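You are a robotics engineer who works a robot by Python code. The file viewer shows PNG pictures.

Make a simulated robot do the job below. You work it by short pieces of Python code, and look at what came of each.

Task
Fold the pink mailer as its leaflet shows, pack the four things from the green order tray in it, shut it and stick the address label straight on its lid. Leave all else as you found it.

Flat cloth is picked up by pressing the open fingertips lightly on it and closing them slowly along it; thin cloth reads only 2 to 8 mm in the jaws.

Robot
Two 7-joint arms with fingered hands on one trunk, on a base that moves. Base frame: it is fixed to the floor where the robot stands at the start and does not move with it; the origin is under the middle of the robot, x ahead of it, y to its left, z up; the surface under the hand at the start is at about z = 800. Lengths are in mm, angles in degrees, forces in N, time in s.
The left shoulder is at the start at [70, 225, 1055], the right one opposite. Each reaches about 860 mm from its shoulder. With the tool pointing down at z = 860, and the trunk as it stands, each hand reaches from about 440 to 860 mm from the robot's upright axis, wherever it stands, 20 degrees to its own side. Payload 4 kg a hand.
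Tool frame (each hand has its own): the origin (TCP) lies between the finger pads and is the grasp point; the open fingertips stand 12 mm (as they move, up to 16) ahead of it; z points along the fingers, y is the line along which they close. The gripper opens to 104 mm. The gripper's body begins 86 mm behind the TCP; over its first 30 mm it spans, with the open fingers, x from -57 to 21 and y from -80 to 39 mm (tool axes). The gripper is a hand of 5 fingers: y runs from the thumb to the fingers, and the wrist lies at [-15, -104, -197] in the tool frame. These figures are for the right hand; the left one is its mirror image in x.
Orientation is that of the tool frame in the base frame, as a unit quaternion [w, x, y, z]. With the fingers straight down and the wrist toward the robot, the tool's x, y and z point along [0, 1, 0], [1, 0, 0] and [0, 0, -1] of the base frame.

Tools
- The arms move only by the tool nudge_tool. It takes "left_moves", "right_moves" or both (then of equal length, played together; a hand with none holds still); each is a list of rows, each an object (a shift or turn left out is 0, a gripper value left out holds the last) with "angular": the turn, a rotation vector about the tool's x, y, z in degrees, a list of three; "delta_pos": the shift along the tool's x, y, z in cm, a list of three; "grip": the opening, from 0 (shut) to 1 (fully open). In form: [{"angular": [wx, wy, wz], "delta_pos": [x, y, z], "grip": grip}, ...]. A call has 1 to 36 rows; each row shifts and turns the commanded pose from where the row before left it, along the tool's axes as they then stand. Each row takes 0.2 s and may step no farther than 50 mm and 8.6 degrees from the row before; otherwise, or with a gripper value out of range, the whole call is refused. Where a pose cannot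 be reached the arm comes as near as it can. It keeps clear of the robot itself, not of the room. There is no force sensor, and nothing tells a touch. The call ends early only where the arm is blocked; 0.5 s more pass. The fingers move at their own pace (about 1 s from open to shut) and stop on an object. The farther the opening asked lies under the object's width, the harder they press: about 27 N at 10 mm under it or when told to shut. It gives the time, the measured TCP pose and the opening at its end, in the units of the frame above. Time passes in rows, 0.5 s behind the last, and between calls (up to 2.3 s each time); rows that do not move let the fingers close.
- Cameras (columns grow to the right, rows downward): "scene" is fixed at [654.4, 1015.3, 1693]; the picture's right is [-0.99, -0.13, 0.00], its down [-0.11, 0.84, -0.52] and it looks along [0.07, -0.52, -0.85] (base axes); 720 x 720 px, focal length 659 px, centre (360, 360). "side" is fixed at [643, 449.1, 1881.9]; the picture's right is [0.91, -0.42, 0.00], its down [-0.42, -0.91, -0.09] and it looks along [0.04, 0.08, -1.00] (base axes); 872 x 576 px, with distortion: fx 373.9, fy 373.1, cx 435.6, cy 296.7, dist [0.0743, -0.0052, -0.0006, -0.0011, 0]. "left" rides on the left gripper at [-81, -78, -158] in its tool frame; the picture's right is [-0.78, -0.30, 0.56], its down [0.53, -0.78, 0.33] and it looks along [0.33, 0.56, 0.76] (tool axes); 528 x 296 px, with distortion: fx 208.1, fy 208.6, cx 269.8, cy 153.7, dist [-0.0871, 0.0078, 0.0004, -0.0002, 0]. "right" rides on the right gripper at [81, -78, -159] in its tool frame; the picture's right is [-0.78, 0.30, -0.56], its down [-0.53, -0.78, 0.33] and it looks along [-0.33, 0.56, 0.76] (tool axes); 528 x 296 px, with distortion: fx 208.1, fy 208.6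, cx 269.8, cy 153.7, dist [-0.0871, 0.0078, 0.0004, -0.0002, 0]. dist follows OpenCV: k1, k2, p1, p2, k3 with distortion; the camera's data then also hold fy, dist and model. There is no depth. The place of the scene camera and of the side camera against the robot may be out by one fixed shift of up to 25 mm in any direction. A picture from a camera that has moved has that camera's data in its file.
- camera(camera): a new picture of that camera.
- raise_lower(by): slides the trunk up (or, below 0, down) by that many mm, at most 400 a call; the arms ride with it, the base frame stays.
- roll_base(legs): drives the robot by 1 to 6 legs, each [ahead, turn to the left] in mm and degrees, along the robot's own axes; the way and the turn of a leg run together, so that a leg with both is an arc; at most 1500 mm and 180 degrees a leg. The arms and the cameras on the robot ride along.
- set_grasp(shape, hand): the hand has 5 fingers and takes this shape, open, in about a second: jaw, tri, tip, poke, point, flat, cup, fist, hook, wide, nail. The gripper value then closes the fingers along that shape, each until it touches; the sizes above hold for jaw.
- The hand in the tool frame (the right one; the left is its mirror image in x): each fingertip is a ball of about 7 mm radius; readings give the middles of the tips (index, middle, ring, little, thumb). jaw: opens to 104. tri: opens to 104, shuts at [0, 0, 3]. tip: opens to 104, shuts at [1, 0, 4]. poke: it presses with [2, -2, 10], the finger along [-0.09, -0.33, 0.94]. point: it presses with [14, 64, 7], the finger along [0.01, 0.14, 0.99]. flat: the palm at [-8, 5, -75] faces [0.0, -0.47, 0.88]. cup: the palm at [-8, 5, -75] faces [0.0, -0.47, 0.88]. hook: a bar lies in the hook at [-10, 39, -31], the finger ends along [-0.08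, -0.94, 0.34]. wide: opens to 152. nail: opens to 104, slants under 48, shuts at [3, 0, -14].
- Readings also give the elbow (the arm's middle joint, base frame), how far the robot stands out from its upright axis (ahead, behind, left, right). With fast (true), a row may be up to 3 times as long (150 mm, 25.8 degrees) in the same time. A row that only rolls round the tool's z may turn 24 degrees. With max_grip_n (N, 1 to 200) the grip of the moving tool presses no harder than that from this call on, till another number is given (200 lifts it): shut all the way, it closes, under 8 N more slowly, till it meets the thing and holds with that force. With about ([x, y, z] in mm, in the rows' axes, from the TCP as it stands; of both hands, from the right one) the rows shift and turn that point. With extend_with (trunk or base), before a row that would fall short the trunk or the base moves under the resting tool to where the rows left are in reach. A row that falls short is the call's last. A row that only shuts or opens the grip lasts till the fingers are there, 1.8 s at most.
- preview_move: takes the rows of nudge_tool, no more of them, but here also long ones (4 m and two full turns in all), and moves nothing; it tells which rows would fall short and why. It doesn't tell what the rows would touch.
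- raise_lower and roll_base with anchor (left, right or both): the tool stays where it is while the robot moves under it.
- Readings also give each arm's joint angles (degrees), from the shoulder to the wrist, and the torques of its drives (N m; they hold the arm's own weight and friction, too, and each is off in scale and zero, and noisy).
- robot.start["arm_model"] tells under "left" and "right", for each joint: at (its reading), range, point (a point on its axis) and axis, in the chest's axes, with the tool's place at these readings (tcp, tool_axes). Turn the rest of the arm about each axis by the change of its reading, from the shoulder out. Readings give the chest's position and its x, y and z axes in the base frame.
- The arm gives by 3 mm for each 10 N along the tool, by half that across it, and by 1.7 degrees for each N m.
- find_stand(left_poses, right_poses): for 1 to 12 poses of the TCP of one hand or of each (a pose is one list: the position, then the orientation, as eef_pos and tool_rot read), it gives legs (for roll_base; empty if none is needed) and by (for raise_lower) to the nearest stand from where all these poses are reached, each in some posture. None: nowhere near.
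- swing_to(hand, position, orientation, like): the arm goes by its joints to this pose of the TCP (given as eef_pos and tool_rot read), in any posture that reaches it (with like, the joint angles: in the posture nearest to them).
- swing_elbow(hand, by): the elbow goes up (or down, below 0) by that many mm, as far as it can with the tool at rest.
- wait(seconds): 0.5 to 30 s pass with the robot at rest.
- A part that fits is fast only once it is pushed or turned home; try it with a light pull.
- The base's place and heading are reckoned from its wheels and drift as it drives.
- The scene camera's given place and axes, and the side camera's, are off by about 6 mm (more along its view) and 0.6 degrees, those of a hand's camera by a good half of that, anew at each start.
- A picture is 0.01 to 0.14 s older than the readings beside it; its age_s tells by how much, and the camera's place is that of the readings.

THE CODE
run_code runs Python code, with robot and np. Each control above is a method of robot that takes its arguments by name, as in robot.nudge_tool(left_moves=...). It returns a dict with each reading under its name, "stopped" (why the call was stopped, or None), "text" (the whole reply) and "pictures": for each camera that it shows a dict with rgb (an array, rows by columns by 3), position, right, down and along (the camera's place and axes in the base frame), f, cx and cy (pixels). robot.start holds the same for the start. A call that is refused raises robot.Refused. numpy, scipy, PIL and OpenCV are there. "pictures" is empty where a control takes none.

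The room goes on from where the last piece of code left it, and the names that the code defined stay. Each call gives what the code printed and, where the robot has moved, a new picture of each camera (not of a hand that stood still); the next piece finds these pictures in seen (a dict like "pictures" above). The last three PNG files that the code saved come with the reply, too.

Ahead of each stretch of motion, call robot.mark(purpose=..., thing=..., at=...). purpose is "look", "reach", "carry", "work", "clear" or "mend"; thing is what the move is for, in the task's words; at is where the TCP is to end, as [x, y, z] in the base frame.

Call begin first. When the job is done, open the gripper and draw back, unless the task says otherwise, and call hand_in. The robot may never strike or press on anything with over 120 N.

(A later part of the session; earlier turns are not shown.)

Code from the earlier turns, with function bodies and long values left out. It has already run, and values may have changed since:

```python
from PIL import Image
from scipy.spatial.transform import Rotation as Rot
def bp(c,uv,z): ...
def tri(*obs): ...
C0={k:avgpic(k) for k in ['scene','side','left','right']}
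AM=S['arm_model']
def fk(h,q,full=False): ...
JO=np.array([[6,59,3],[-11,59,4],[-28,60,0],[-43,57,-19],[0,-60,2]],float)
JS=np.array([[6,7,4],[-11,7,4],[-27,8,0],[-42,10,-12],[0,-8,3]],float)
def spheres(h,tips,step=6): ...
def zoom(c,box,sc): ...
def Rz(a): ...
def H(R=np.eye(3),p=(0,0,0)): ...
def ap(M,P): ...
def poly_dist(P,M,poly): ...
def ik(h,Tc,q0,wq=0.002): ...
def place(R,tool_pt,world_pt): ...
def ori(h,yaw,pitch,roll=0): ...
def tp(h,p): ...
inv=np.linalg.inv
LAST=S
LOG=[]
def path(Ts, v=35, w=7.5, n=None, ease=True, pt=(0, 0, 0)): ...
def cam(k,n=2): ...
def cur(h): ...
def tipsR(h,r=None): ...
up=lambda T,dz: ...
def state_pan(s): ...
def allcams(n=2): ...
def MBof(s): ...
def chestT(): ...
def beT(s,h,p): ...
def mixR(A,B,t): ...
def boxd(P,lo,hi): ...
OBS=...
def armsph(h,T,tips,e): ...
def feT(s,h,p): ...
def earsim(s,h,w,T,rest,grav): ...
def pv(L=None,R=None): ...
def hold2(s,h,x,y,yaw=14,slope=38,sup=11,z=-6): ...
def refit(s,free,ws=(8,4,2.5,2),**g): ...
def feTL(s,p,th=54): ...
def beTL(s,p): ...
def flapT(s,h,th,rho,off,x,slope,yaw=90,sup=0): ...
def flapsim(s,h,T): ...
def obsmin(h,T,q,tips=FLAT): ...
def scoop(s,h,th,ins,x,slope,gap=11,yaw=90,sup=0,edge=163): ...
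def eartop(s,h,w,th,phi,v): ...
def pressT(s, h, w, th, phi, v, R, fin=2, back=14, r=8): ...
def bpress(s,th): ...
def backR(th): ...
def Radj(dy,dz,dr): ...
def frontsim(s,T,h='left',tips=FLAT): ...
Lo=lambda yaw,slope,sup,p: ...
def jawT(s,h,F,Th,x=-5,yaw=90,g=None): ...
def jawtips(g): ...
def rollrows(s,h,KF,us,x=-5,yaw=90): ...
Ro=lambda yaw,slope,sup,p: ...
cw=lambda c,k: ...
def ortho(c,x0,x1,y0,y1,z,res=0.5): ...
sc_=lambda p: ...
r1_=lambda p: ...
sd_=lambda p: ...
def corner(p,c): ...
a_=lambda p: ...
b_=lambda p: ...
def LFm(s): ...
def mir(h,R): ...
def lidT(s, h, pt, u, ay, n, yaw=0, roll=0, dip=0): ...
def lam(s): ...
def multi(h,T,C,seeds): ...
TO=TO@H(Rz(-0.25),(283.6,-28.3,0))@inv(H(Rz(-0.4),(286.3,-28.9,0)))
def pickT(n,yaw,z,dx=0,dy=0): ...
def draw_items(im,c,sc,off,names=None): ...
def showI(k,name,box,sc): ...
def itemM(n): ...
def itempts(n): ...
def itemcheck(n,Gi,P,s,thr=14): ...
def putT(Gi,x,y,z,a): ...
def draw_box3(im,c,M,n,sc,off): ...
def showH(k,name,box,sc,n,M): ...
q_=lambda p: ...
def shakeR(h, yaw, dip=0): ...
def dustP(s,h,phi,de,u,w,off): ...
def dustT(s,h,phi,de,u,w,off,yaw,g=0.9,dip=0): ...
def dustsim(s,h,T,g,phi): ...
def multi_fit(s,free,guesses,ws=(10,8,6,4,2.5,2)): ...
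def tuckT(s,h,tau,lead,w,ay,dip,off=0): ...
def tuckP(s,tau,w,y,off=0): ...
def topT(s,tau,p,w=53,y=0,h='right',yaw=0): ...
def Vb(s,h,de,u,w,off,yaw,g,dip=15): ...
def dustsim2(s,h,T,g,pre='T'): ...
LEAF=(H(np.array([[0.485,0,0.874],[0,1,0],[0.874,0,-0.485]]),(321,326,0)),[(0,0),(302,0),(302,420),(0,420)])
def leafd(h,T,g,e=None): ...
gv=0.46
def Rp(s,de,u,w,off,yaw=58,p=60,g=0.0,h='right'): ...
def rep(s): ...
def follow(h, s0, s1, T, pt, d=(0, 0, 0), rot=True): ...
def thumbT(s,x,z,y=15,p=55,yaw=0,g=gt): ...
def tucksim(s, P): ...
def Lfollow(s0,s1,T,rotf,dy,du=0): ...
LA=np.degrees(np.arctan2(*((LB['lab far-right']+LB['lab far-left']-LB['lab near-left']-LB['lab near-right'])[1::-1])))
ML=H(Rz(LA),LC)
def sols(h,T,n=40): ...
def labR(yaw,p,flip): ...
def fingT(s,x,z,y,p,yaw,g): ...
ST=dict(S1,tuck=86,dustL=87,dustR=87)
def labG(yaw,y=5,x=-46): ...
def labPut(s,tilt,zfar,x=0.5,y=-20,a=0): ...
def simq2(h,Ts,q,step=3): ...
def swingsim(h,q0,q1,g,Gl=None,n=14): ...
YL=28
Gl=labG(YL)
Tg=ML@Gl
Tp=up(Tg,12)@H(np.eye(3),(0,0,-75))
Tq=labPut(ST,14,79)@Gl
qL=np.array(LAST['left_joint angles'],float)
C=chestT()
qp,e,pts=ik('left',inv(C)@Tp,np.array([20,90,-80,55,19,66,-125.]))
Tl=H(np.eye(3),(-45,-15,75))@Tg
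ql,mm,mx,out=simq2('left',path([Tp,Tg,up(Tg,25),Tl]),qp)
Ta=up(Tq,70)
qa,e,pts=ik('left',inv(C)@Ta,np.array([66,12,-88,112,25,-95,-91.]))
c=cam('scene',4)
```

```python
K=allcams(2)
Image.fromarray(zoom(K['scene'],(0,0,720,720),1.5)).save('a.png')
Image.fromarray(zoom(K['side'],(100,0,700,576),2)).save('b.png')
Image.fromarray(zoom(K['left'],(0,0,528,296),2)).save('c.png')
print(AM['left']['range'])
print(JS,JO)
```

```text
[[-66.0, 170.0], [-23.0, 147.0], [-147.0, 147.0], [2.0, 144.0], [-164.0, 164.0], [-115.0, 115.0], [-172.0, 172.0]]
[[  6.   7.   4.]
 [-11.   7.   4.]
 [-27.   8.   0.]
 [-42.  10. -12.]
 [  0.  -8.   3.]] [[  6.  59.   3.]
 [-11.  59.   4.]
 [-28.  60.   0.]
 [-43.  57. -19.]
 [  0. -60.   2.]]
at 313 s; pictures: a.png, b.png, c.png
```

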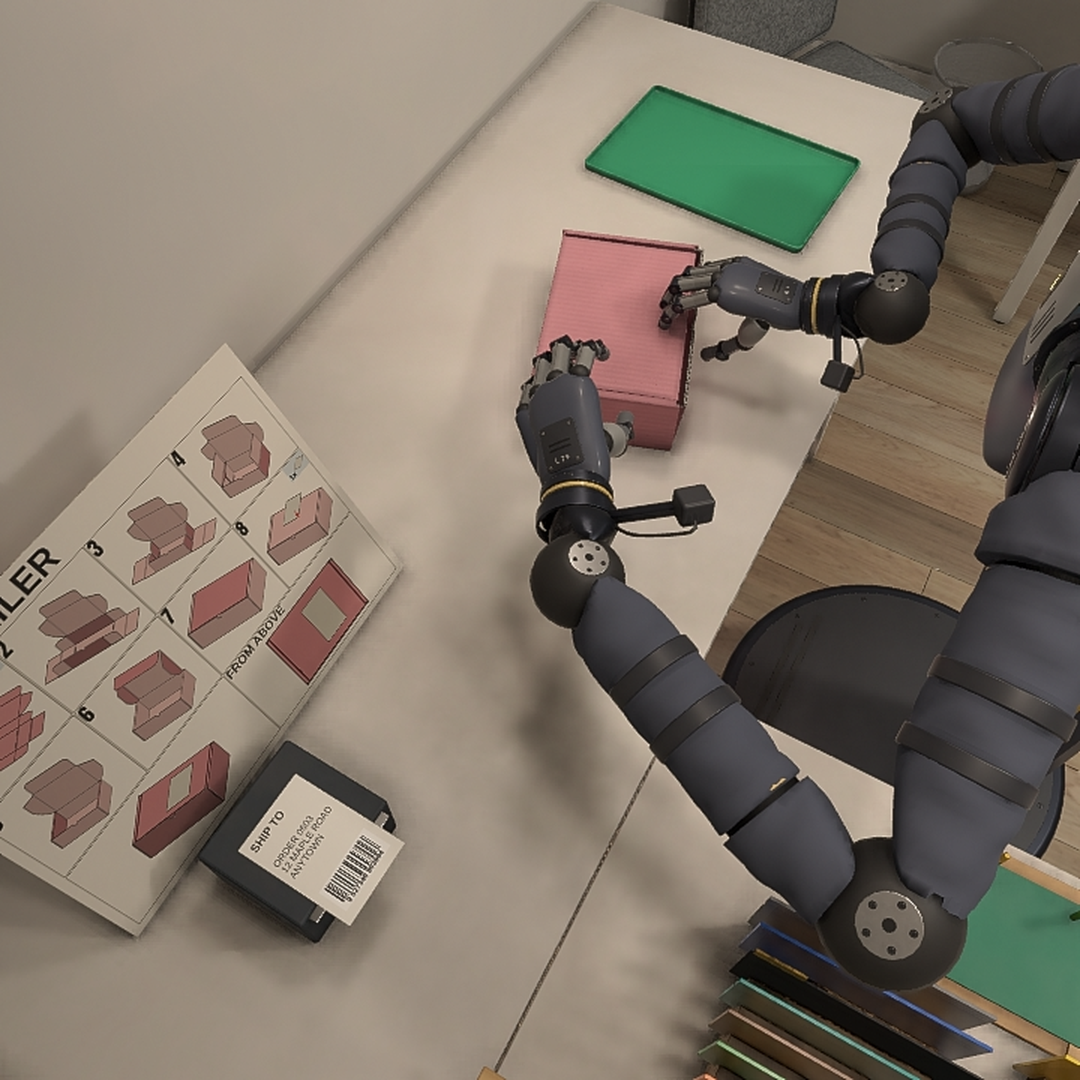

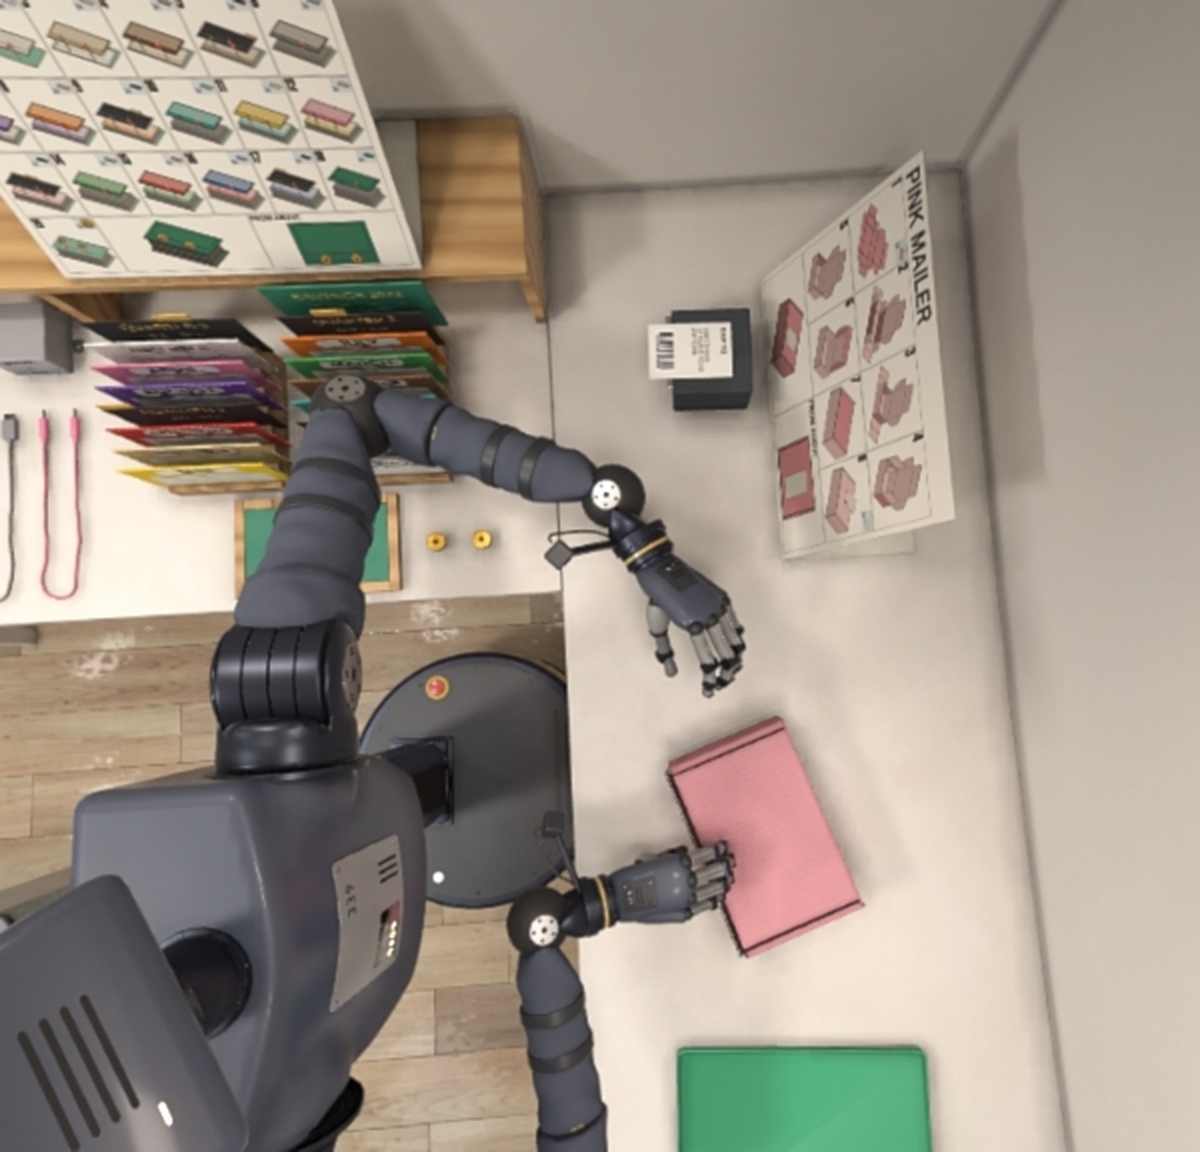

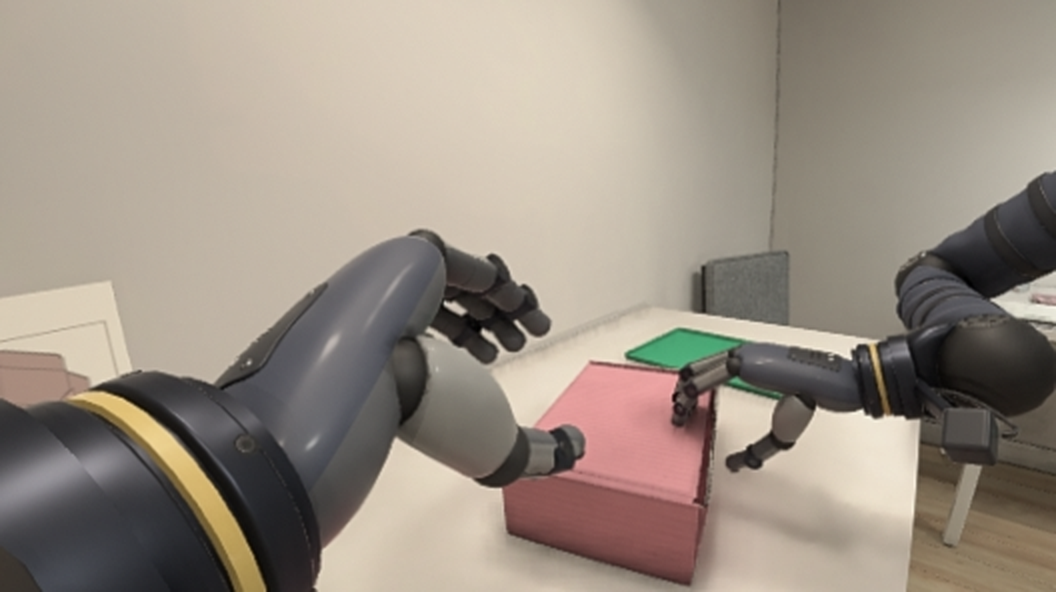

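```python
print(bp(K['side'],np.array([372.4,161.]),0), bp(K['side'],np.array([368.5,160.]),0))
print(tri((K['side'],np.array([362.8,137.4])),(K['scene'],np.array([323.6,711.1]))))
Image.fromarray(zoom(K['side'],(200,110,420,320),5)).save('a.png')
Image.fromarray(zoom(K['scene'],(420,520,720,720),4)).save('b.png')
```

```text
[ -3.53826441 700.50735357   0.        ] [-14.84203297 704.12754125   0.        ]
(array([ -2.98028481, 690.88316634, 151.03632045]), [array([-0.1,  0. ]), array([-0.3, -0. ])])
at 313 s; pictures: a.png, b.png
```

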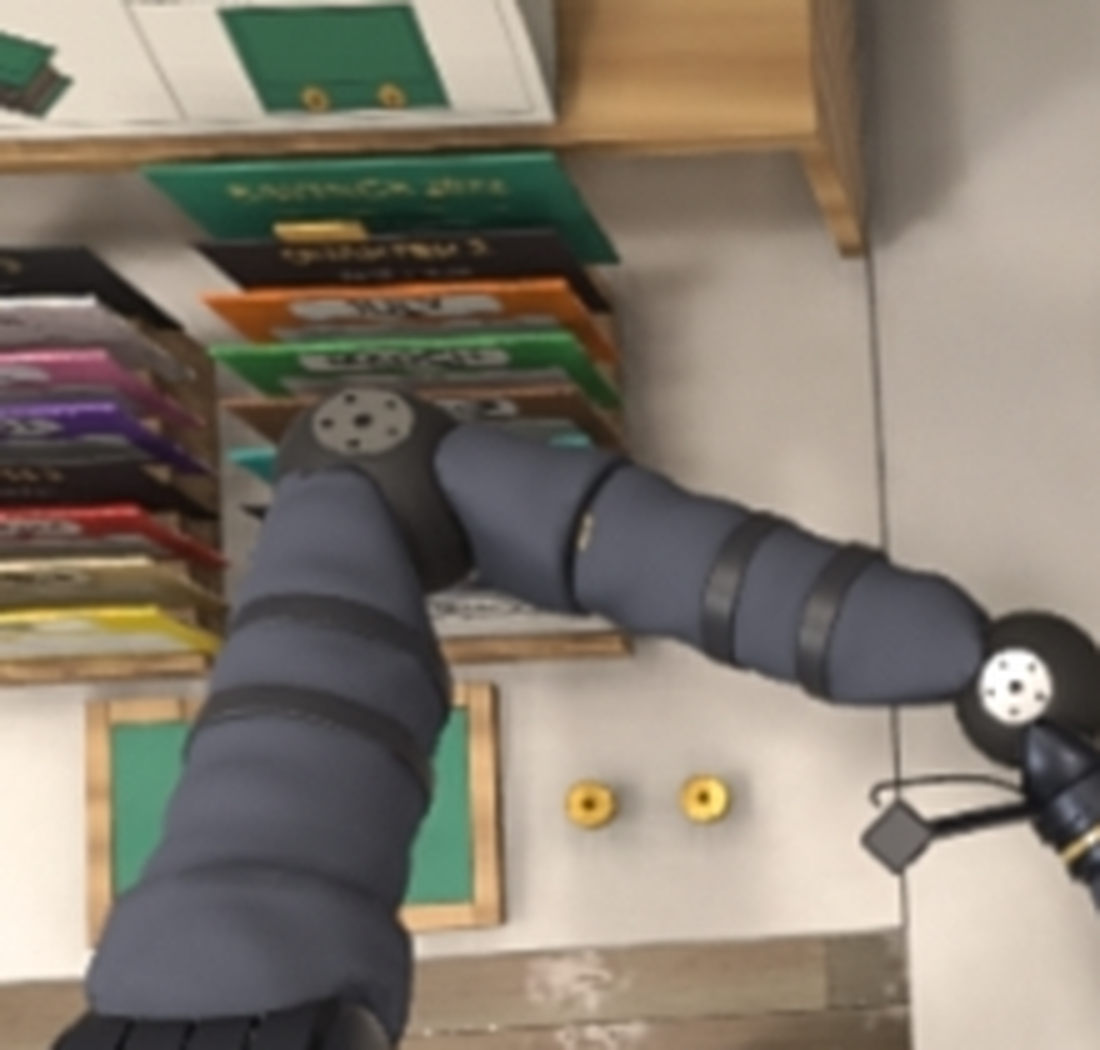

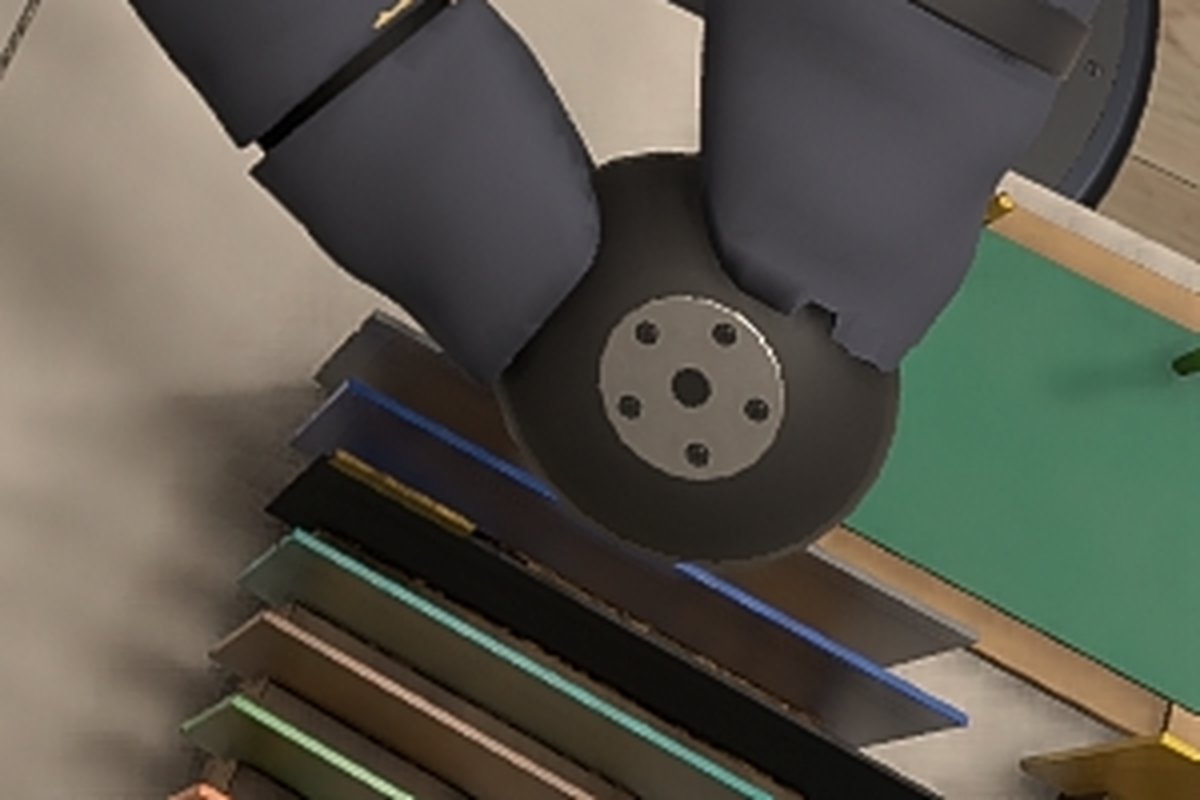

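```python
OBS['shelf']=(np.array([-900,688,0]),np.array([0,950,420]))
lo_,hi_=np.array(AM['left']['range']).T
def clr(h,T,q,g,keys=('racks','shelf','table','sidetable','knobs','pegs')):
    C=chestT(); pts=fk(h,q,True)[2]; S,tag=armsph(h,T,jawtips(g),ap(C,pts[3])); o={}
    for k in keys:
        d=boxd(S[:,:3],*OBS[k])-S[:,3]; o[k]=(round(d.min()),str(tag[d.argmin()]))
    return o
def swivel(h,T,q0,ez):
    # IK with the elbow at height ez
    from scipy.optimize import least_squares
    C=chestT(); Tc=inv(C)@T; lo,hi=np.array(AM[h]['range']).T
    def r(q):
        P,R,pts,_=fk(h,q,True); return np.r_[P-Tc[:3,3],200*Rot.from_matrix(Tc[:3,:3]@R.T).as_rotvec(),0.05*(ap(C,pts[3])[2]-ez)]
    s=least_squares(r,np.clip(q0,lo+1,hi-1),bounds=(lo,hi)); return s.x,np.linalg.norm(s.fun[:6]),ap(C,fk(h,s.x,True)[2][3])
def pickT(yaw,p,xin=10,yy=0):
    R=Rz(LA)@ori('left',yaw,p); return place(R,(0,-9.5,3),ap(ML,(-57.5+xin,yy,-7.5)))
for p in (45,55):
  for yaw in (0,-10,-20):
    T=pickT(yaw,p)
    for ez in (300,380):
        q,e,E=swivel('left',T,[14,91,-80,73,82,69,20],ez); c=clr('left',T,q,0.3)
        print(p,yaw,ez,q.round().astype(int),round(e),E.round(),ap(T,(15,-104,-197)).round(),c['racks'],c['shelf'],c['table'])
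MB=MBof(ST)
print('place')
for yaw in (0,-10,-20):
  for pp in (73,45):
    T=MB@H(ori('left',yaw,pp),(-45,-20,108))
    for ez in (200,280,360):
        q,e,E=swivel('left',T,[10,-6,-63,88,82,82,-96],ez); c=clr('left',T,q,0.0)
        print(yaw,pp,ez,q.round().astype(int),round(e),E.round(),ap(T,(15,-104,-197)).round(),c['table'])
```

```text
45 0 300 [ 104  103 -147   78   54   42   31] 0 [-251.  520.  350.] [-52. 639. 141.] (28, 'wrist') (3, 'wrist') (49, 'T3')
45 0 380 [  67   97 -122   78   69   51   25] 0 [-216.  526.  380.] [-52. 639. 141.] (28, 'wrist') (3, 'wrist') (49, 'T3')
45 -10 300 [ 114  112 -147   87   62   28   17] 0 [-288.  508.  321.] [-52. 602. 141.] (26, 'fore') (34, 'wrist') (49, 'T3')
45 -10 380 [  76  100 -128   87   84   44    9] 0 [-236.  524.  380.] [-52. 602. 141.] (28, 'wrist') (34, 'wrist') (49, 'T3')
45 -20 300 [ 113  113 -147   94   95   28  -15] 0 [-294.  506.  321.] [-47. 566. 141.] (28, 'fore') (61, 'wrist') (49, 'T3')
45 -20 380 [  77  101 -128   94  105   43  -10] 0 [-241.  523.  380.] [-47. 566. 141.] (32, 'wrist') (61, 'wrist') (49, 'T3')
55 0 300 [  83   91 -147   72   80   68   20] 0 [-188.  526.  364.] [-62. 639. 104.] (3, 'wrist') (3, 'wrist') (48, 'T3')
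55 0 380 [-66  96  -8  72  90  76  19] 0 [-154.  524.  377.] [-62. 639. 104.] (3, 'wrist') (3, 'wrist') (48, 'T3')
55 -10 300 [  87   95 -147   82   90   61    7] 0 [-212.  526.  366.] [-62. 601. 104.] (2, 'fore') (36, 'wrist') (48, 'T3')
55 -10 380 [ -3  93 -64  82  96  68   8] 0 [-184.  526.  380.] [-62. 601. 104.] (3, 'wrist') (36, 'wrist') (48, 'T3')
55 -20 300 [  89   97 -147   90  104   60   -7] 0 [-220.  525.  365.] [-56. 563. 104.] (5, 'fore') (64, 'wrist') (48, 'T3')
55 -20 380 [ 33  93 -97  90 109  66  -5] 0 [-194.  526.  380.] [-56. 563. 104.] (8, 'fore') (64, 'wrist') (48, 'T3')
place
0 73 200 [ 41   0 -99  85 113 115 -89] 0 [ 18. 171. 131.] [  10. -133.   67.] (21, 'wrist')
0 73 280 [ 41   0 -99  85 114 115 -89] 0 [ 18. 171. 132.] [  10. -133.   67.] (21, 'wrist')
0 73 360 [ 41   0 -99  85 114 115 -89] 1 [ 18. 171. 132.] [  10. -133.   67.] (21, 'wrist')
0 45 200 [  -6  -23  -44  100   89   62 -118] 0 [-217.   54.   84.] [  15. -131.  175.] (94, 'T3')
0 45 280 [  -6  -23  -44  100   89   62 -118] 0 [-217.   54.   84.] [  15. -131.  175.] (94, 'T3')
0 45 360 [  -6  -23  -44  100   89   62 -118] 0 [-217.   54.   84.] [  15. -131.  175.] (94, 'T3')
-10 73 200 [ -2 -23 -42  76  51  75 -85] 0 [-193.   54.   83.] [  23. -169.   67.] (21, 'wrist')
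-10 73 280 [ -2 -23 -42  76  51  75 -85] 0 [-193.   54.   83.] [  23. -169.   67.] (21, 'wrist')
-10 73 360 [ -2 -23 -42  76  51  75 -85] 0 [-193.   54.   83.] [  23. -169.   67.] (21, 'wrist')
-10 45 200 [   2  -23  -48   92   88   80 -113] 0 [-173.   53.   85.] [  28. -166.  175.] (94, 'T3')
-10 45 280 [   2  -23  -48   92   88   80 -113] 0 [-173.   53.   85.] [  28. -166.  175.] (94, 'T3')
-10 45 360 [   2  -23  -48   92   88   80 -113] 0 [-173.   53.   85.] [  28. -166.  175.] (94, 'T3')
-20 73 200 [ 10 -23 -51  65  64  94 -91] 0 [-135.   52.   91.] [  42. -202.   67.] (21, 'wrist')
-20 73 280 [ 10 -23 -51  65  64  94 -91] 0 [-135.   52.   91.] [  42. -202.   67.] (21, 'wrist')
-20 73 360 [ 10 -23 -51  65  64  94 -91] 0 [-134.   52.   91.] [  42. -202.   67.] (21, 'wrist')
-20 45 200 [  28  -15  -68   83  114  115 -104] 0 [-42.  92. 109.] [  47. -198.  175.] (57, 'upper')
-20 45 280 [  28  -15  -68   83  114  115 -104] 0 [-42.  92. 109.] [  47. -198.  175.] (57, 'upper')
-20 45 360 [  28  -15  -68   82  114  115 -104] 0 [-42.  92. 109.] [  47. -198.  175.] (57, 'upper')
at 313 s; pictures: none, as the robot has not moved
```

```python
print(tri((K['scene'],np.array([478.75,694.25])),(K['side'],np.array([312,177.6]))))
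def swv(h,T,q0,n=24):
    # all elbow places on the self-motion circle
    from scipy.optimize import least_squares
    C=chestT(); Tc=inv(C)@T; lo,hi=np.array(AM[h]['range']).T; S=ap(C,fk(h,q0,True)[2][1]); W=ap(T,tp(h,[-15,-104,-197])); u=(W-S)/np.linalg.norm(W-S)
    d=np.array([0,0,-1.]); e1=d-u*(d@u); e1/=np.linalg.norm(e1); e2=np.cross(u,e1)*(1 if h=='right' else -1); out=[]
    for ph in n:
        v=e1*np.cos(np.radians(ph))+e2*np.sin(np.radians(ph)); w=np.cross(u,v)
        def r(q):
            P,R,pts,_=fk(h,q,True); E=ap(C,pts[3])-S; return np.r_[P-Tc[:3,3],200*Rot.from_matrix(Tc[:3,:3]@R.T).as_rotvec(),0.3*(E@w),0.3*min(E@v,0)]
        s=least_squares(r,np.clip(q0,lo+1,hi-1),bounds=(lo,hi)); out.append((ph,s.x,np.linalg.norm(s.fun),ap(C,fk(h,s.x,True)[2][3])))
    return out
for (bx,by,a) in [(257,-41,19.3),(257,-20,0),(257,0,-15),(257,20,-30),(257,-41,-30)]:
    Mb=H(Rz(a),(bx,by,0))
    for pp in (73,40):
        T=Mb@H(ori('left',-12,pp),(-45,-20,108)); print((bx,by,a),pp,'wrist',ap(T,(15,-104,-197)).round())
        for ph,q,e,E in swv('left',T,np.array([10,20,-40,100,82,60,-60.]),(-20,-45,-70,20,45,70)):
            if E[1]>150: print('    ',ph,q.round().astype(int),round(e),E.round())
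```

```text
(array([-137.66306891,  598.48214997,  139.32201946]), [array([1.6, 0.3]), array([ 0.6, -0.2])])
(257, -41, 19.3) 73 wrist [  26. -176.   66.]
(257, -41, 19.3) 40 wrist [  37. -169.  192.]
(257, -20, 0) 73 wrist [ -5. -71.  66.]
     -20 [ 12   7 -68  97  85  81 -91] 0 [-118.  219.   61.]
     -45 [ 30  11 -89  97 101 100 -90] 0 [-30. 237.  99.]
     -70 [  46    9 -106   97  117  115  -85] 4 [ 37. 227. 150.]
(257, -20, 0) 40 wrist [  7. -68. 192.]
     -20 [  17    4  -63  114  124   90 -117] 0 [-89. 200.  69.]
     -45 [  37   11  -80  114  139  107 -103] 0 [  3. 234. 121.]
     -70 [ 55  12 -97 114 157 115 -86] 6 [ 71. 241. 193.]
(257, 0, -15) 73 wrist [-9. 19. 66.]
     -20 [  3  19 -57 108  81  58 -82] 0 [-169.  286.   65.]
     -45 [ 23  26 -81 108  95  79 -82] 0 [-74. 321. 101.]
     -70 [  44   25 -106  108  109   99  -78] 0 [ 16. 314. 158.]
     20 [-19  -4 -29 108  41  28 -58] 0 [-285.  163.   65.]
(257, 0, -15) 40 wrist [  3.  18. 192.]
     -20 [   9   15  -53  126  135   70 -126] 0 [-134.  266.   65.]
     -45 [  29   25  -73  126  142   86 -109] 0 [-40. 317. 117.]
     -70 [ 53  27 -96 126 153  98 -89] 0 [ 46. 326. 199.]
(257, 20, -30) 73 wrist [  5. 107.  66.]
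     -20 [-10  22 -36 114  61  29 -55] 0 [-233.  308.   73.]
     -45 [  7  36 -59 113  83  49 -65] 0 [-150.  373.  107.]
     -70 [ 32  41 -89 113  96  70 -65] 0 [-56. 397. 160.]
     70 [  60   27 -127  109  112  104  -60] 73 [ 59. 330. 221.]
(257, 20, -30) 40 wrist [ 16. 103. 192.]
     -20 [  -2   20  -34  132  161   48 -147] 0 [-191.  299.   68.]
     -45 [  15   36  -54  132  153   57 -120] 0 [-112.  377.  119.]
     -70 [ 42  45 -83 132 151  68 -97] 0 [-25. 411. 199.]
     20 [ -13   -1  -23  131  164   42 -172] 25 [-255.  181.   57.]
     70 [  93   15 -145  129  164  102  -45] 81 [126. 266. 380.]
(257, -41, -30) 73 wrist [ 5. 46. 66.]
     -20 [  0  20 -50 109  74  38 -69] 0 [-185.  293.   66.]
     -45 [ 19  29 -74 109  90  59 -73] 0 [-94. 339. 102.]
     -70 [  41   30 -100  109  103   80  -70] 0 [ -2. 343. 159.]
     20 [-19  -6 -23 109  -6  17  -7] 0 [-286.  156.   66.]
(257, -41, -30) 40 wrist [ 16.  42. 192.]
     -20 [   7   17  -47  127  151   55 -138] 0 [-146.  275.   65.]
     -45 [  26   29  -67  127  149   67 -115] 0 [-56. 335. 117.]
     -70 [ 51  32 -93 127 153  78 -94] 0 [ 30. 353. 199.]
at 313 s; pictures: none, as the robot has not moved
```

```python
Image.fromarray(zoom(K['side'],(280,130,340,250),10)).save('a.png')
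Image.fromarray(zoom(K['scene'],(450,590,560,720),8)).save('b.png')
print(K['scene']['position'],K['side']['position'])
for z in (0,40,95,140):
    print(z,bp(K['scene'],np.array([478.75,694.25]),z).round(),bp(K['side'],np.array([312,177.6]),z).round(),'|',bp(K['scene'],np.array([465,702.]),z).round(),bp(K['side'],np.array([323.6,190]),z).round())
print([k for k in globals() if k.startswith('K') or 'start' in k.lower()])
```

```text
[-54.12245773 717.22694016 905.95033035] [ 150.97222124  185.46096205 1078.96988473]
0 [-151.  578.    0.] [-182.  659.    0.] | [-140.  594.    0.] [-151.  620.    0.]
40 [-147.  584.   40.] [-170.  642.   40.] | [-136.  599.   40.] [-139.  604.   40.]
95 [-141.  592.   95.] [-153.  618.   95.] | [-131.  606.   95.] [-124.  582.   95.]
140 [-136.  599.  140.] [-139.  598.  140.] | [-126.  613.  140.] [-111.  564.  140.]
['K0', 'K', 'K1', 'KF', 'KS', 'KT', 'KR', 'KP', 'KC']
at 313 s; pictures: a.png, b.png
```

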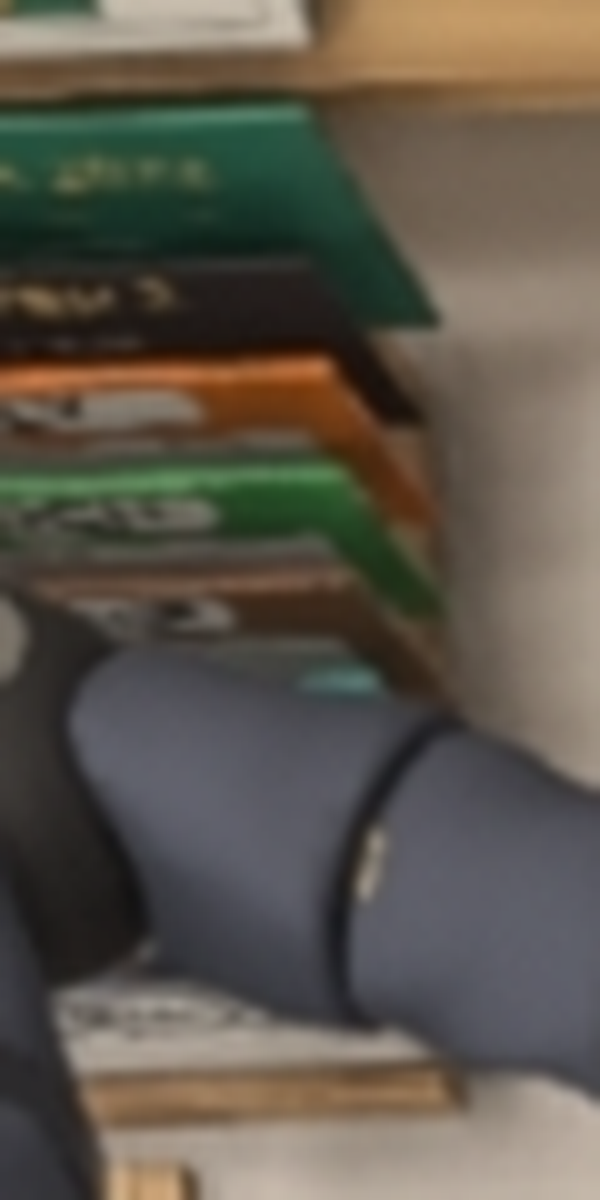

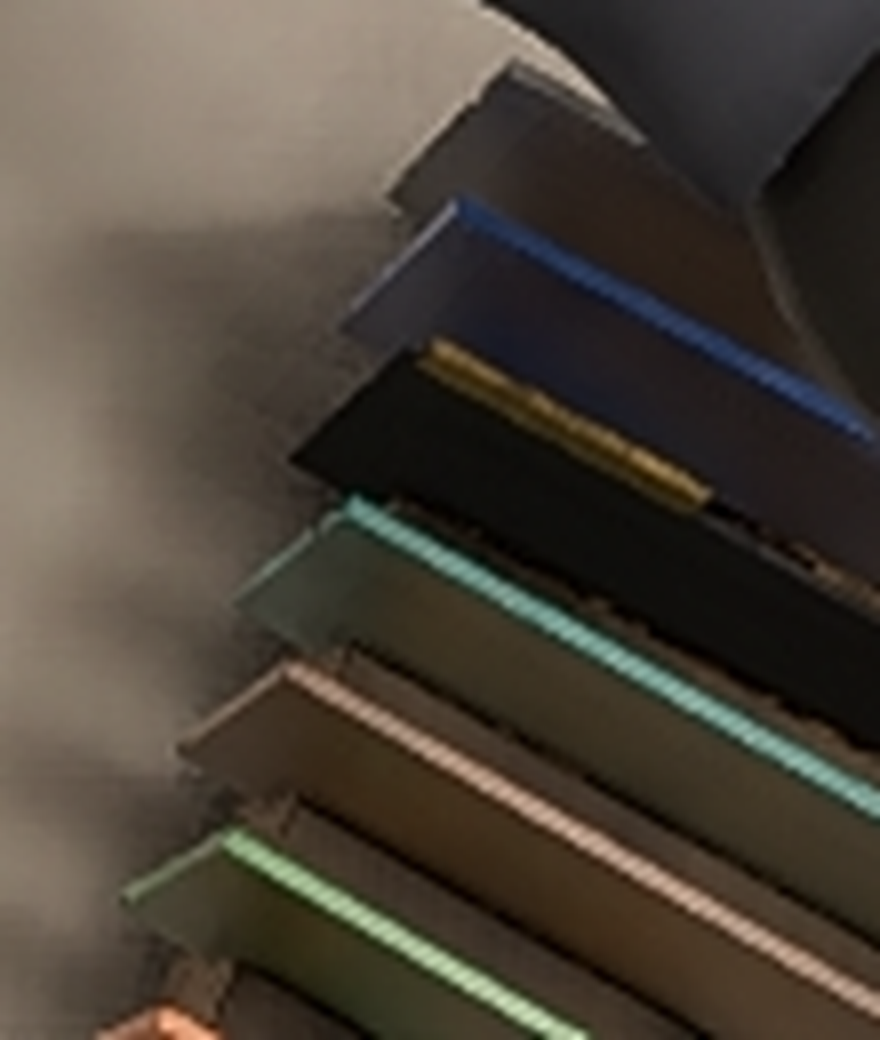

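```python
OBS['racks']=(np.array([-520,455,0]),np.array([-132,700,146]))
for p in (45,50,55):
  for yaw in (-10,-15):
    T=pickT(yaw,p,10,0); print(p,yaw,ap(T,(15,-104,-197)).round())
    for ph,q,e,E in swv('left',T,np.array([14,91,-80,73,82,69,20.]),(-70,-90,-110,-130,-150)):
        c=clr('left',T,q,0.7); print('   ',ph,q.round().astype(int),round(e),E.round(),c['racks'],c['shelf'],c['table'])
```

```text
45 -10 [-52. 602. 141.]
    -70 [ 143  134 -141   87  -36   20   89] 0 [-314.  442.  194.] (-36, 'fore') (34, 'wrist') (35, 'T3')
    -90 [ 131  124 -146   87   19   18   46] 0 [-314.  478.  255.] (-18, 'fore') (34, 'wrist') (35, 'T3')
    -110 [ 115  113 -147   87   60   27   18] 1 [-291.  506.  317.] (-5, 'fore') (34, 'wrist') (35, 'T3')
    -130 [  87  102 -135   87   81   41    9] 0 [-247.  522.  370.] (10, 'fore') (34, 'wrist') (35, 'T3')
    -150 [  6  98 -70  87  96  55   9] 0 [-188.  525.  410.] (22, 'fore') (34, 'wrist') (35, 'T3')
45 -15 [-50. 584. 141.]
    -70 [ 142  136 -141   90  -39   13   92] 0 [-320.  437.  192.] (-37, 'fore') (48, 'wrist') (35, 'T3')
    -90 [ 130  125 -146   90   43   13   23] 0 [-319.  476.  255.] (-18, 'fore') (48, 'wrist') (35, 'T3')
    -110 [ 114  113 -147   90   77   26    1] 0 [-294.  505.  318.] (-4, 'fore') (48, 'wrist') (35, 'T3')
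    -130 [  85  102 -133   90   93   41   -1] 0 [-248.  522.  373.] (12, 'fore') (48, 'wrist') (35, 'T3')
    -150 [  3  99 -68  90 105  55   2] 0 [-187.  525.  414.] (24, 'fore') (48, 'wrist') (35, 'T3')
50 -10 [-58. 601. 123.]
    -70 [ 144  136 -142   85  -19   23   71] 0 [-314.  436.  187.] (-49, 'fore') (35, 'wrist') (33, 'T3')
    -90 [ 134  127 -147   85   19   22   43] 4 [-317.  468.  239.] (-34, 'fore') (35, 'wrist') (33, 'T3')
    -110 [ 114  114 -147   87   62   31   15] 12 [-297.  504.  316.] (-20, 'fore') (35, 'wrist') (33, 'T3')
    -130 [  98  102 -147   85   81   47    8] 1 [-247.  522.  357.] (-5, 'fore') (35, 'wrist') (33, 'T3')
    -150 [ 11  95 -76  85  95  61   8] 0 [-190.  526.  394.] (10, 'fore') (35, 'wrist') (33, 'T3')
50 -15 [-56. 583. 123.]
    -70 [ 143  137 -143   89  -12   15   65] 0 [-320.  431.  185.] (-49, 'fore') (49, 'wrist') (33, 'T3')
    -90 [ 133  128 -147   89   37   17   26] 5 [-323.  465.  238.] (-34, 'fore') (49, 'wrist') (33, 'T3')
    -110 [ 113  113 -147   91   77   30    1] 11 [-298.  504.  319.] (-18, 'fore') (49, 'wrist') (33, 'T3')
    -130 [  96  102 -146   89   91   47   -1] 0 [-249.  521.  359.] (-4, 'fore') (49, 'wrist') (33, 'T3')
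    -150 [  7  96 -72  89 104  61   1] 0 [-188.  526.  398.] (12, 'fore') (49, 'wrist') (33, 'T3')
55 -10 [-62. 601. 104.]
    -70 [-34  43  36  82  -7  27  58] 0 [-312.  431.  180.] (-51, 'fore') (36, 'wrist') (31, 'T3')
    -90 [-45  54  28  82  33  30  30] 0 [-311.  470.  236.] (-47, 'fore') (36, 'wrist') (31, 'T3')
    -110 [ 117  117 -147   88   57   31   17] 23 [-309.  497.  303.] (-33, 'fore') (36, 'wrist') (31, 'T3')
    -130 [  92   99 -147   84   86   56    7] 10 [-232.  524.  363.] (-13, 'fore') (36, 'wrist') (31, 'T3')
    -150 [ 22  93 -88  82  95  66   7] 0 [-190.  526.  377.] (-3, 'fore') (36, 'wrist') (31, 'T3')
55 -15 [-60. 582. 104.]
    -70 [-35  42  35  86   4  20  48] 0 [-319.  426.  178.] (-52, 'fore') (50, 'wrist') (31, 'T3')
    -90 [-46  53  28  86  48  27  16] 0 [-317.  467.  236.] (-47, 'fore') (50, 'wrist') (31, 'T3')
    -110 [ 113  114 -147   91   76   33    1] 22 [-303.  502.  318.] (-29, 'fore') (50, 'wrist') (31, 'T3')
    -130 [  93  100 -147   88   94   55   -1] 9 [-235.  524.  363.] (-12, 'fore') (50, 'wrist') (31, 'T3')
    -150 [ 12  93 -78  86 103  67   1] 0 [-188.  526.  382.] (0, 'fore') (50, 'wrist') (31, 'T3')
at 313 s; pictures: none, as the robot has not moved
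```

```python
T=pickT(-12,50,10,0)
seeds=[np.array(x,float) for x in ([14,91,-80,73,82,69,20],[-40,95,-30,85,100,70,5],[40,50,-20,85,100,70,5],[60,40,20,85,0,70,60],[10,40,40,85,-60,60,60],[100,70,-140,85,100,80,5])]
for ph in (-150,-165,180,165,150,120,90,60,30):
    best=[]
    for s in seeds:
        _,q,e,E=swv('left',T,s,(ph,))[0]
        if e<1 and not any(abs(q-b).max()<3 for b in best):
            best.append(q); c=clr('left',T,q,0.7); print(ph,q.round().astype(int),E.round(),c['racks'],c['shelf'])
def swang(h,q):
    pts=fk(h,np.array(q,float),True)[2]; S,E,W=pts[1],pts[3],pts[5]; u=(W-S)/np.linalg.norm(W-S); d=np.array([0,0,-1.]); e1=d-u*(d@u); e1/=np.linalg.norm(e1); e2=np.cross(u,e1)*(1 if h=='right' else -1); return np.degrees(np.arctan2((E-S)@e2,(E-S)@e1))
prev=None
for i,(r,c) in enumerate(LOG):
    if prev is not None:
        q0=np.array(prev['left_joint angles'],float); q1=np.array(r['left_joint angles'],float)
        if abs(q1-q0).max()>8:
            P,R=fk('left',q1); qm=ik('left',H(R,P),q0)[0]; P0,_=fk('left',q0)
            print(i,'move',round(np.linalg.norm(P-P0)),'sw',round(swang('left',q0)),'->',round(swang('left',q1)),'minnorm',round(swang('left',qm)),q1.round().astype(int).tolist())
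    prev=r
```

```text
-150 [ 10  96 -74  86  99  61   5] [-189.  526.  396.] (11, 'fore') (41, 'wrist')
-165 [-44 102 -33  86 108  71   8] [-139.  520.  413.] (19, 'fore') (41, 'wrist')
180 [-61 111 -27  86 118  81  12] [-88. 506. 419.] (25, 'fore') (41, 'wrist')
60 [  46   15  106   86 -141   98   85] [ 25. 297. 159.] (28, 'wrist') (41, 'wrist')
30 [  26   12   89   86 -120   82   99] [-58. 284.  95.] (24, 'fore') (41, 'wrist')
2 move 323 sw -56 -> -60 minnorm -55 [71, 37, -48, 122, 61, -101, 48]
4 move 268 sw -60 -> -61 minnorm -61 [49, 28, -66, 102, 30, -71, 44]
6 move 106 sw -61 -> -56 minnorm -57 [40, 30, -70, 120, 17, -82, 58]
8 move 150 sw -57 -> -68 minnorm -74 [59, 26, -69, 75, 82, -56, -35]
12 move 47 sw -68 -> -66 minnorm -67 [61, 20, -67, 62, 82, -56, -38]
18 move 42 sw -67 -> -63 minnorm -64 [65, 12, -65, 42, 87, -58, -50]
20 move 133 sw -63 -> -45 minnorm -30 [28, 27, -55, 112, -9, -64, 92]
22 move 0 sw -45 -> -78 minnorm -45 [57, 35, -90, 112, -5, -68, 122]
23 move 173 sw -78 -> -82 minnorm -82 [49, 51, -100, 137, -20, -61, 119]
24 move 2 sw -82 -> -90 minnorm -90 [55, 56, -102, 135, -15, -43, 114]
25 move 3 sw -90 -> -97 minnorm -96 [63, 59, -106, 130, -10, -25, 109]
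26 move 2 sw -97 -> -85 minnorm -84 [51, 54, -101, 137, -19, -56, 118]
27 move 43 sw -85 -> -76 minnorm -76 [32, 49, -105, 123, -76, -65, 130]
29 move 25 sw -76 -> -86 minnorm -86 [45, 55, -104, 134, -42, -51, 121]
31 move 93 sw -87 -> -69 minnorm -70 [59, 24, -93, 136, -2, -108, 89]
33 move 141 sw -69 -> -66 minnorm -68 [49, 24, -94, 118, 5, -88, 88]
36 move 44 sw -66 -> -72 minnorm -73 [50, 34, -94, 123, 6, -80, 84]
39 move 258 sw -72 -> -126 minnorm -126 [54, 96, -108, 130, 149, -25, -27]
40 move 122 sw -126 -> -104 minnorm -103 [66, 74, -105, 130, 106, -21, 23]
41 move 123 sw -104 -> -116 minnorm -116 [62, 91, -104, 121, 143, -39, -23]
42 move 129 sw -116 -> -100 minnorm -100 [72, 69, -104, 130, 104, -33, 28]
43 move 175 sw -100 -> -92 minnorm -99 [62, 60, -83, 97, 141, -51, 44]
44 move 328 sw -92 -> -115 minnorm -115 [47, 91, -87, 119, 92, -37, -61]
45 move 195 sw -115 -> -99 minnorm -98 [57, 73, -87, 114, 112, -31, -59]
46 move 97 sw -99 -> -79 minnorm -91 [50, 50, -76, 115, 61, -53, -1]
47 move 44 sw -79 -> -80 minnorm -81 [56, 46, -76, 99, 87, -58, -44]
48 move 34 sw -80 -> -81 minnorm -80 [54, 48, -76, 104, 85, -54, -22]
50 move 95 sw -81 -> -77 minnorm -77 [61, 36, -75, 86, 81, -61, -8]
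54 move 203 sw -77 -> -63 minnorm -62 [35, 42, -72, 126, 25, -45, 50]
56 move 385 sw -64 -> -98 minnorm -98 [57, 77, -74, 86, 148, -61, -94]
58 move 104 sw -98 -> -80 minnorm -92 [44, 52, -55, 58, 152, -76, -104]
59 move 160 sw -80 -> -69 minnorm -78 [45, 46, -54, 83, 127, -55, -78]
60 move 38 sw -69 -> -81 minnorm -83 [70, 36, -81, 88, 85, -70, -33]
68 move 18 sw -81 -> -80 minnorm -80 [68, 34, -79, 80, 92, -68, -50]
93 move 225 sw -79 -> -83 minnorm -78 [70, 46, -77, 72, 121, -25, 26]
94 move 98 sw -83 -> -73 minnorm -73 [67, 37, -67, 60, 135, -59, -1]
96 move 47 sw -75 -> -74 minnorm -75 [56, 48, -61, 82, 138, -41, -1]
97 move 60 sw -74 -> -71 minnorm -71 [39, 53, -50, 98, 137, -28, -27]
98 move 63 sw -71 -> -69 minnorm -69 [22, 53, -41, 108, 137, -23, -46]
100 move 36 sw -68 -> -67 minnorm -67 [13, 52, -36, 111, 136, -22, -54]
102 move 154 sw -66 -> -71 minnorm -81 [-8, 63, 0, 117, 141, -38, -44]
at 313 s; pictures: none, as the robot has not moved
```

```python
_chestT=chestT
def withdz(dz):
    global chestT
    chestT=(lambda: H(np.eye(3),(0,0,dz))@_chestT()) if dz else _chestT
def clr(h,T,q,g,keys=('racks','shelf','table','sidetable','knobs','pegs')):
    C=chestT(); pts=fk(h,q,True)[2]; Sx,E,W=ap(C,pts[1]),ap(C,pts[3]),ap(C,pts[5]); sp,tag=spheres(h,jawtips(g),8)
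    S=np.r_[np.c_[ap(T,sp[:,:3]),sp[:,3]],[np.r_[W+(E-W)*t,44+12*t] for t in np.linspace(0,1,16)],[np.r_[E+(Sx-E)*t,60] for t in np.linspace(0,1,8)]]; tag=np.r_[tag,['fore']*16,['upper']*8]; o={}
    for k in keys:
        d=boxd(S[:,:3],*OBS[k])-S[:,3]; o[k]=(round(d.min()),str(tag[d.argmin()]))
    return o
for dz in (0,100):
  withdz(dz)
  for p in (47,55):
    for yaw in (-12,-22,-32):
        T=pickT(yaw,p,11,-8); s=f'{dz} p{p} y{yaw} W{ap(T,(15,-104,-197)).round()}'
        for ph in (-110,-130,-150):
            best=min([swv('left',T,sd,(ph,))[0] for sd in seeds[:2]+[np.array([90,95,-130,85,90,45,5.])]],key=lambda x:x[2]); _,q,e,E=best
            s+=f"\n      {ph} {q.round().astype(int)} e{e:.0f} {E.round()} {clr('left',T,q,0.7)['racks'][0]}"
        print(s)
withdz(0)
```

```text
0 p47 y-12 W[-54. 586. 134.]
      -110 [ 114  113 -147   90   70   28    7] e4 [-296.  505.  318.] -5
      -130 [  90  102 -139   89   87   43    3] e0 [-249.  522.  367.] 6
      -150 [  6  98 -70  89 100  57   4] e0 [-188.  525.  407.] 19
0 p47 y-22 W[-47. 550. 134.]
      -110 [ 111  113 -147   97  102   31  -22] e6 [-295.  506.  324.] 0
      -130 [  85  101 -136   96  109   46  -16] e0 [-245.  523.  372.] 11
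      -150 [ -5  99 -60  96 117  60  -8] e0 [-179.  524.  414.] 26
0 p47 y-32 W[-34. 516. 134.]
      -110 [-64  68  27 102 124  41 -42] e0 [-286.  507.  316.] 0
      -130 [  82   99 -133  101  127   54  -29] e0 [-231.  524.  374.] 22
      -150 [-22 100 -43 102 134  67 -17] e0 [-162.  523.  417.] 39
0 p55 y-12 W[-61. 585. 104.]
      -110 [-56  65  22  86  67  39   7] e0 [-292.  500.  293.] -35
      -130 [-66  76  18  85  82  52   3] e4 [-252.  518.  334.] -21
      -150 [ 15  93 -80  86  99  67   3] e0 [-189.  526.  381.] 1
0 p55 y-22 W[-54. 548. 104.]
      -110 [-58  65  21  93  92  41 -16] e0 [-294.  500.  295.] -31
      -130 [  92   99 -147   94  106   58  -13] e7 [-234.  524.  363.] -4
      -150 [-10  94 -56  93 114  70  -8] e0 [-180.  526.  387.] 8
0 p55 y-32 W[-40. 512. 104.]
      -110 [-56  67  17  98 112  49 -34] e0 [-284.  503.  296.] -24
      -130 [-66  80  14  98 119  63 -27] e4 [-233.  522.  342.] -3
      -150 [-41  96 -26  98 129  76 -17] e0 [-161.  524.  390.] 21
100 p47 y-12 W[-54. 586. 134.]
      -110 [-34  63  -2  72  59  37  13] e0 [-260.  490.  345.] 1
      -130 [-27  74 -25  72  80  49   6] e0 [-221.  511.  385.] 12
      -150 [ 17  81 -84  72  96  61   6] e0 [-170.  518.  414.] 22
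100 p47 y-22 W[-47. 550. 134.]
      -110 [-36  63  -3  79  86  37 -11] e0 [-264.  490.  348.] 5
      -130 [-27  75 -26  79 100  50 -10] e0 [-219.  512.  390.] 17
      -150 [ 28  82 -97  79 113  63  -6] e0 [-162.  519.  421.] 29
100 p47 y-32 W[-34. 516. 134.]
      -110 [-34  64  -7  85 109  44 -30] e0 [-257.  492.  348.] 12
      -130 [-20  76 -36  85 119  57 -23] e0 [-207.  514.  392.] 28
      -150 [  45   80 -115   85  129   68  -15] e0 [-145.  517.  424.] 42
100 p55 y-12 W[-61. 585. 104.]
      -110 [-28  60  -8  66  58  48  13] e0 [-253.  481.  325.] -22
      -130 [-19  70 -33  66  78  58   8] e0 [-217.  502.  359.] -8
      -150 [ 11  76 -79  66  95  70   7] e0 [-170.  511.  385.] 5
100 p55 y-22 W[-54. 548. 104.]
      -110 [-30  60  -9  74  79  47  -7] e0 [-259.  481.  327.] -18
      -130 [-20  71 -35  74  96  60  -7] e0 [-217.  504.  365.] -3
      -150 [ 18  77 -87  74 110  72  -4] e0 [-163.  512.  392.] 12
100 p55 y-32 W[-40. 512. 104.]
      -110 [-28  61 -13  80  99  53 -24] e0 [-253.  483.  328.] -9
      -130 [-14  72 -43  80 112  65 -20] e0 [-205.  506.  367.] 8
      -150 [  30   76 -101   80  125   77  -13] e0 [-146.  511.  396.] 26
at 313 s; pictures: none, as the robot has not moved
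```

```python
PAN=state_pan(ST); MB=MBof(ST)
for k,(M,poly) in PAN.items():
    P=ap(inv(MB)@M,np.c_[poly,np.zeros(len(poly))] if np.array(poly).shape[1]==2 else poly); print(k,P.min(0).round(1),P.max(0).round(1))
def pushsim(cs,goal,mu=1.0,sup=1.0,N=4000):
    x=np.array([ST['x'],ST['y'],np.radians(ST['a'])]); x0=x.copy(); g=np.array([goal[0],goal[1],np.radians(goal[2])]); c=135*sup
    R=lambda a:np.array([[np.cos(a),-np.sin(a)],[np.sin(a),np.cos(a)]]); anch=[None]*len(cs)
    for i in range(N+1):
        xr=x0+(g-x0)*i/N
        for it in range(6):
            F=np.zeros(2);tq=0
            for j,(p,n) in enumerate(cs):
                p=np.array(p,float);n=np.array(n,float);t=np.array([-n[1],n[0]]); pb=R(x[2]).T@(xr[:2]+R(xr[2])@p-x[:2]); pen=(pb-p)@n
                if pen<=0: anch[j]=pb@t; continue
                if anch[j] is None: anch[j]=pb@t
                ft=pb@t-anch[j]
                if abs(ft)>mu*pen: ft=np.sign(ft)*mu*pen; anch[j]=pb@t-ft
                f=pen*n+ft*t; F+=f; tq+=pb[0]*f[1]-pb[1]*f[0]
            m=np.sqrt(F@F+(tq/c)**2)
            if m<=0.5: break
            k=0.15*(m-0.5)/m; x[:2]+=R(x[2])@F*k; x[2]+=tq/c**2*k
    return x[:2].round(),round(np.degrees(x[2])),[ (R(x[2]).T@(g[:2]+R(g[2])@np.array(p)-x[:2])).round() for p,n in cs]
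for cs in ([((-90,95),(1,0)),((-55,-125),(0,1))],[((55,125),(0,-1)),((-55,-125),(0,1))]):
  for goal in ((270,0,-38),(295,15,-38)):
    for mu,sup in ((0.5,1),(1.2,1),(0.8,0.6)): print(goal,mu,sup,pushsim(cs,goal,mu,sup,1500))
```

```text
base [ -81.8 -126.3    0. ] [ 81.8 126.3   0. ]
front [ -86.8 -122.8    0. ] [-81.8 122.8  78. ]
back [  81.2 -122.8    0. ] [ 81.8 122.8  78.1]
lid [ -78.6 -114.6   75.9] [ 81.2 114.6  78.1]
tuck [ -82.7 -110.     3.9] [-78.6 110.   75.9]
feL [-86.7 122.8   2.7] [ -4.6 125.5  76. ]
beL [  3.6 122.8   2.1] [ 81.8 125.5  76.2]
dustL [-71.9 114.6   7.2] [ 78.1 118.2  78.1]
outL [-82.7 126.3   0. ] [ 82.7 126.3  78.7]
brL [-79.  119.8  78.7] [ 79.  126.3  78.7]
inL [-79.  119.8   2.2] [ 79.  119.8  78.7]
feR [ -86.7 -124.2    2.7] [  -4.6 -122.8   76. ]
beR [   3.5 -124.2    2.1] [  81.8 -122.8   76.2]
dustR [ -71.9 -118.2    7.2] [  78.1 -114.6   78.1]
outR [ -82.7 -127.3    0. ] [  82.7 -126.3   78.7]
brR [ -79.  -127.3   78.7] [  79.  -120.8   78.9]
inR [ -79.  -120.8    2.5] [  79.  -117.    78.9]
(270, 0, -38) 0.5 1 (array([304.,   7.]), -22, [array([-90.,  97.]), array([-115., -125.])])
(270, 0, -38) 1.2 1 (array([311.,  11.]), -19, [array([-90.,  95.]), array([-127., -125.])])
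(270, 0, -38) 0.8 0.6 (array([270.,  -0.]), -38, [array([-90.,  95.]), array([ -55., -125.])])
(295, 15, -38) 0.5 1 (array([320.,  18.]), -26, [array([-90.,  98.]), array([-100., -125.])])
(295, 15, -38) 1.2 1 (array([330.,  23.]), -22, [array([-90.,  95.]), array([-117., -126.])])
(295, 15, -38) 0.8 0.6 (array([295.,  15.]), -38, [array([-90.,  95.]), array([ -55., -125.])])
(270, 0, -38) 0.5 1 (array([269.,   0.]), -38, [array([ 57., 125.]), array([ -55., -124.])])
(270, 0, -38) 1.2 1 (array([270.,   0.]), -38, [array([ 56., 125.]), array([ -55., -125.])])
(270, 0, -38) 0.8 0.6 (array([269.,   0.]), -38, [array([ 56., 125.]), array([ -55., -125.])])
(295, 15, -38) 0.5 1 (array([294.,  16.]), -37, [array([ 57., 125.]), array([ -55., -124.])])
(295, 15, -38) 1.2 1 (array([294.,  15.]), -38, [array([ 56., 125.]), array([ -55., -125.])])
(295, 15, -38) 0.8 0.6 (array([294.,  15.]), -38, [array([ 57., 125.]), array([ -55., -124.])])
at 313 s; pictures: none, as the robot has not moved
```

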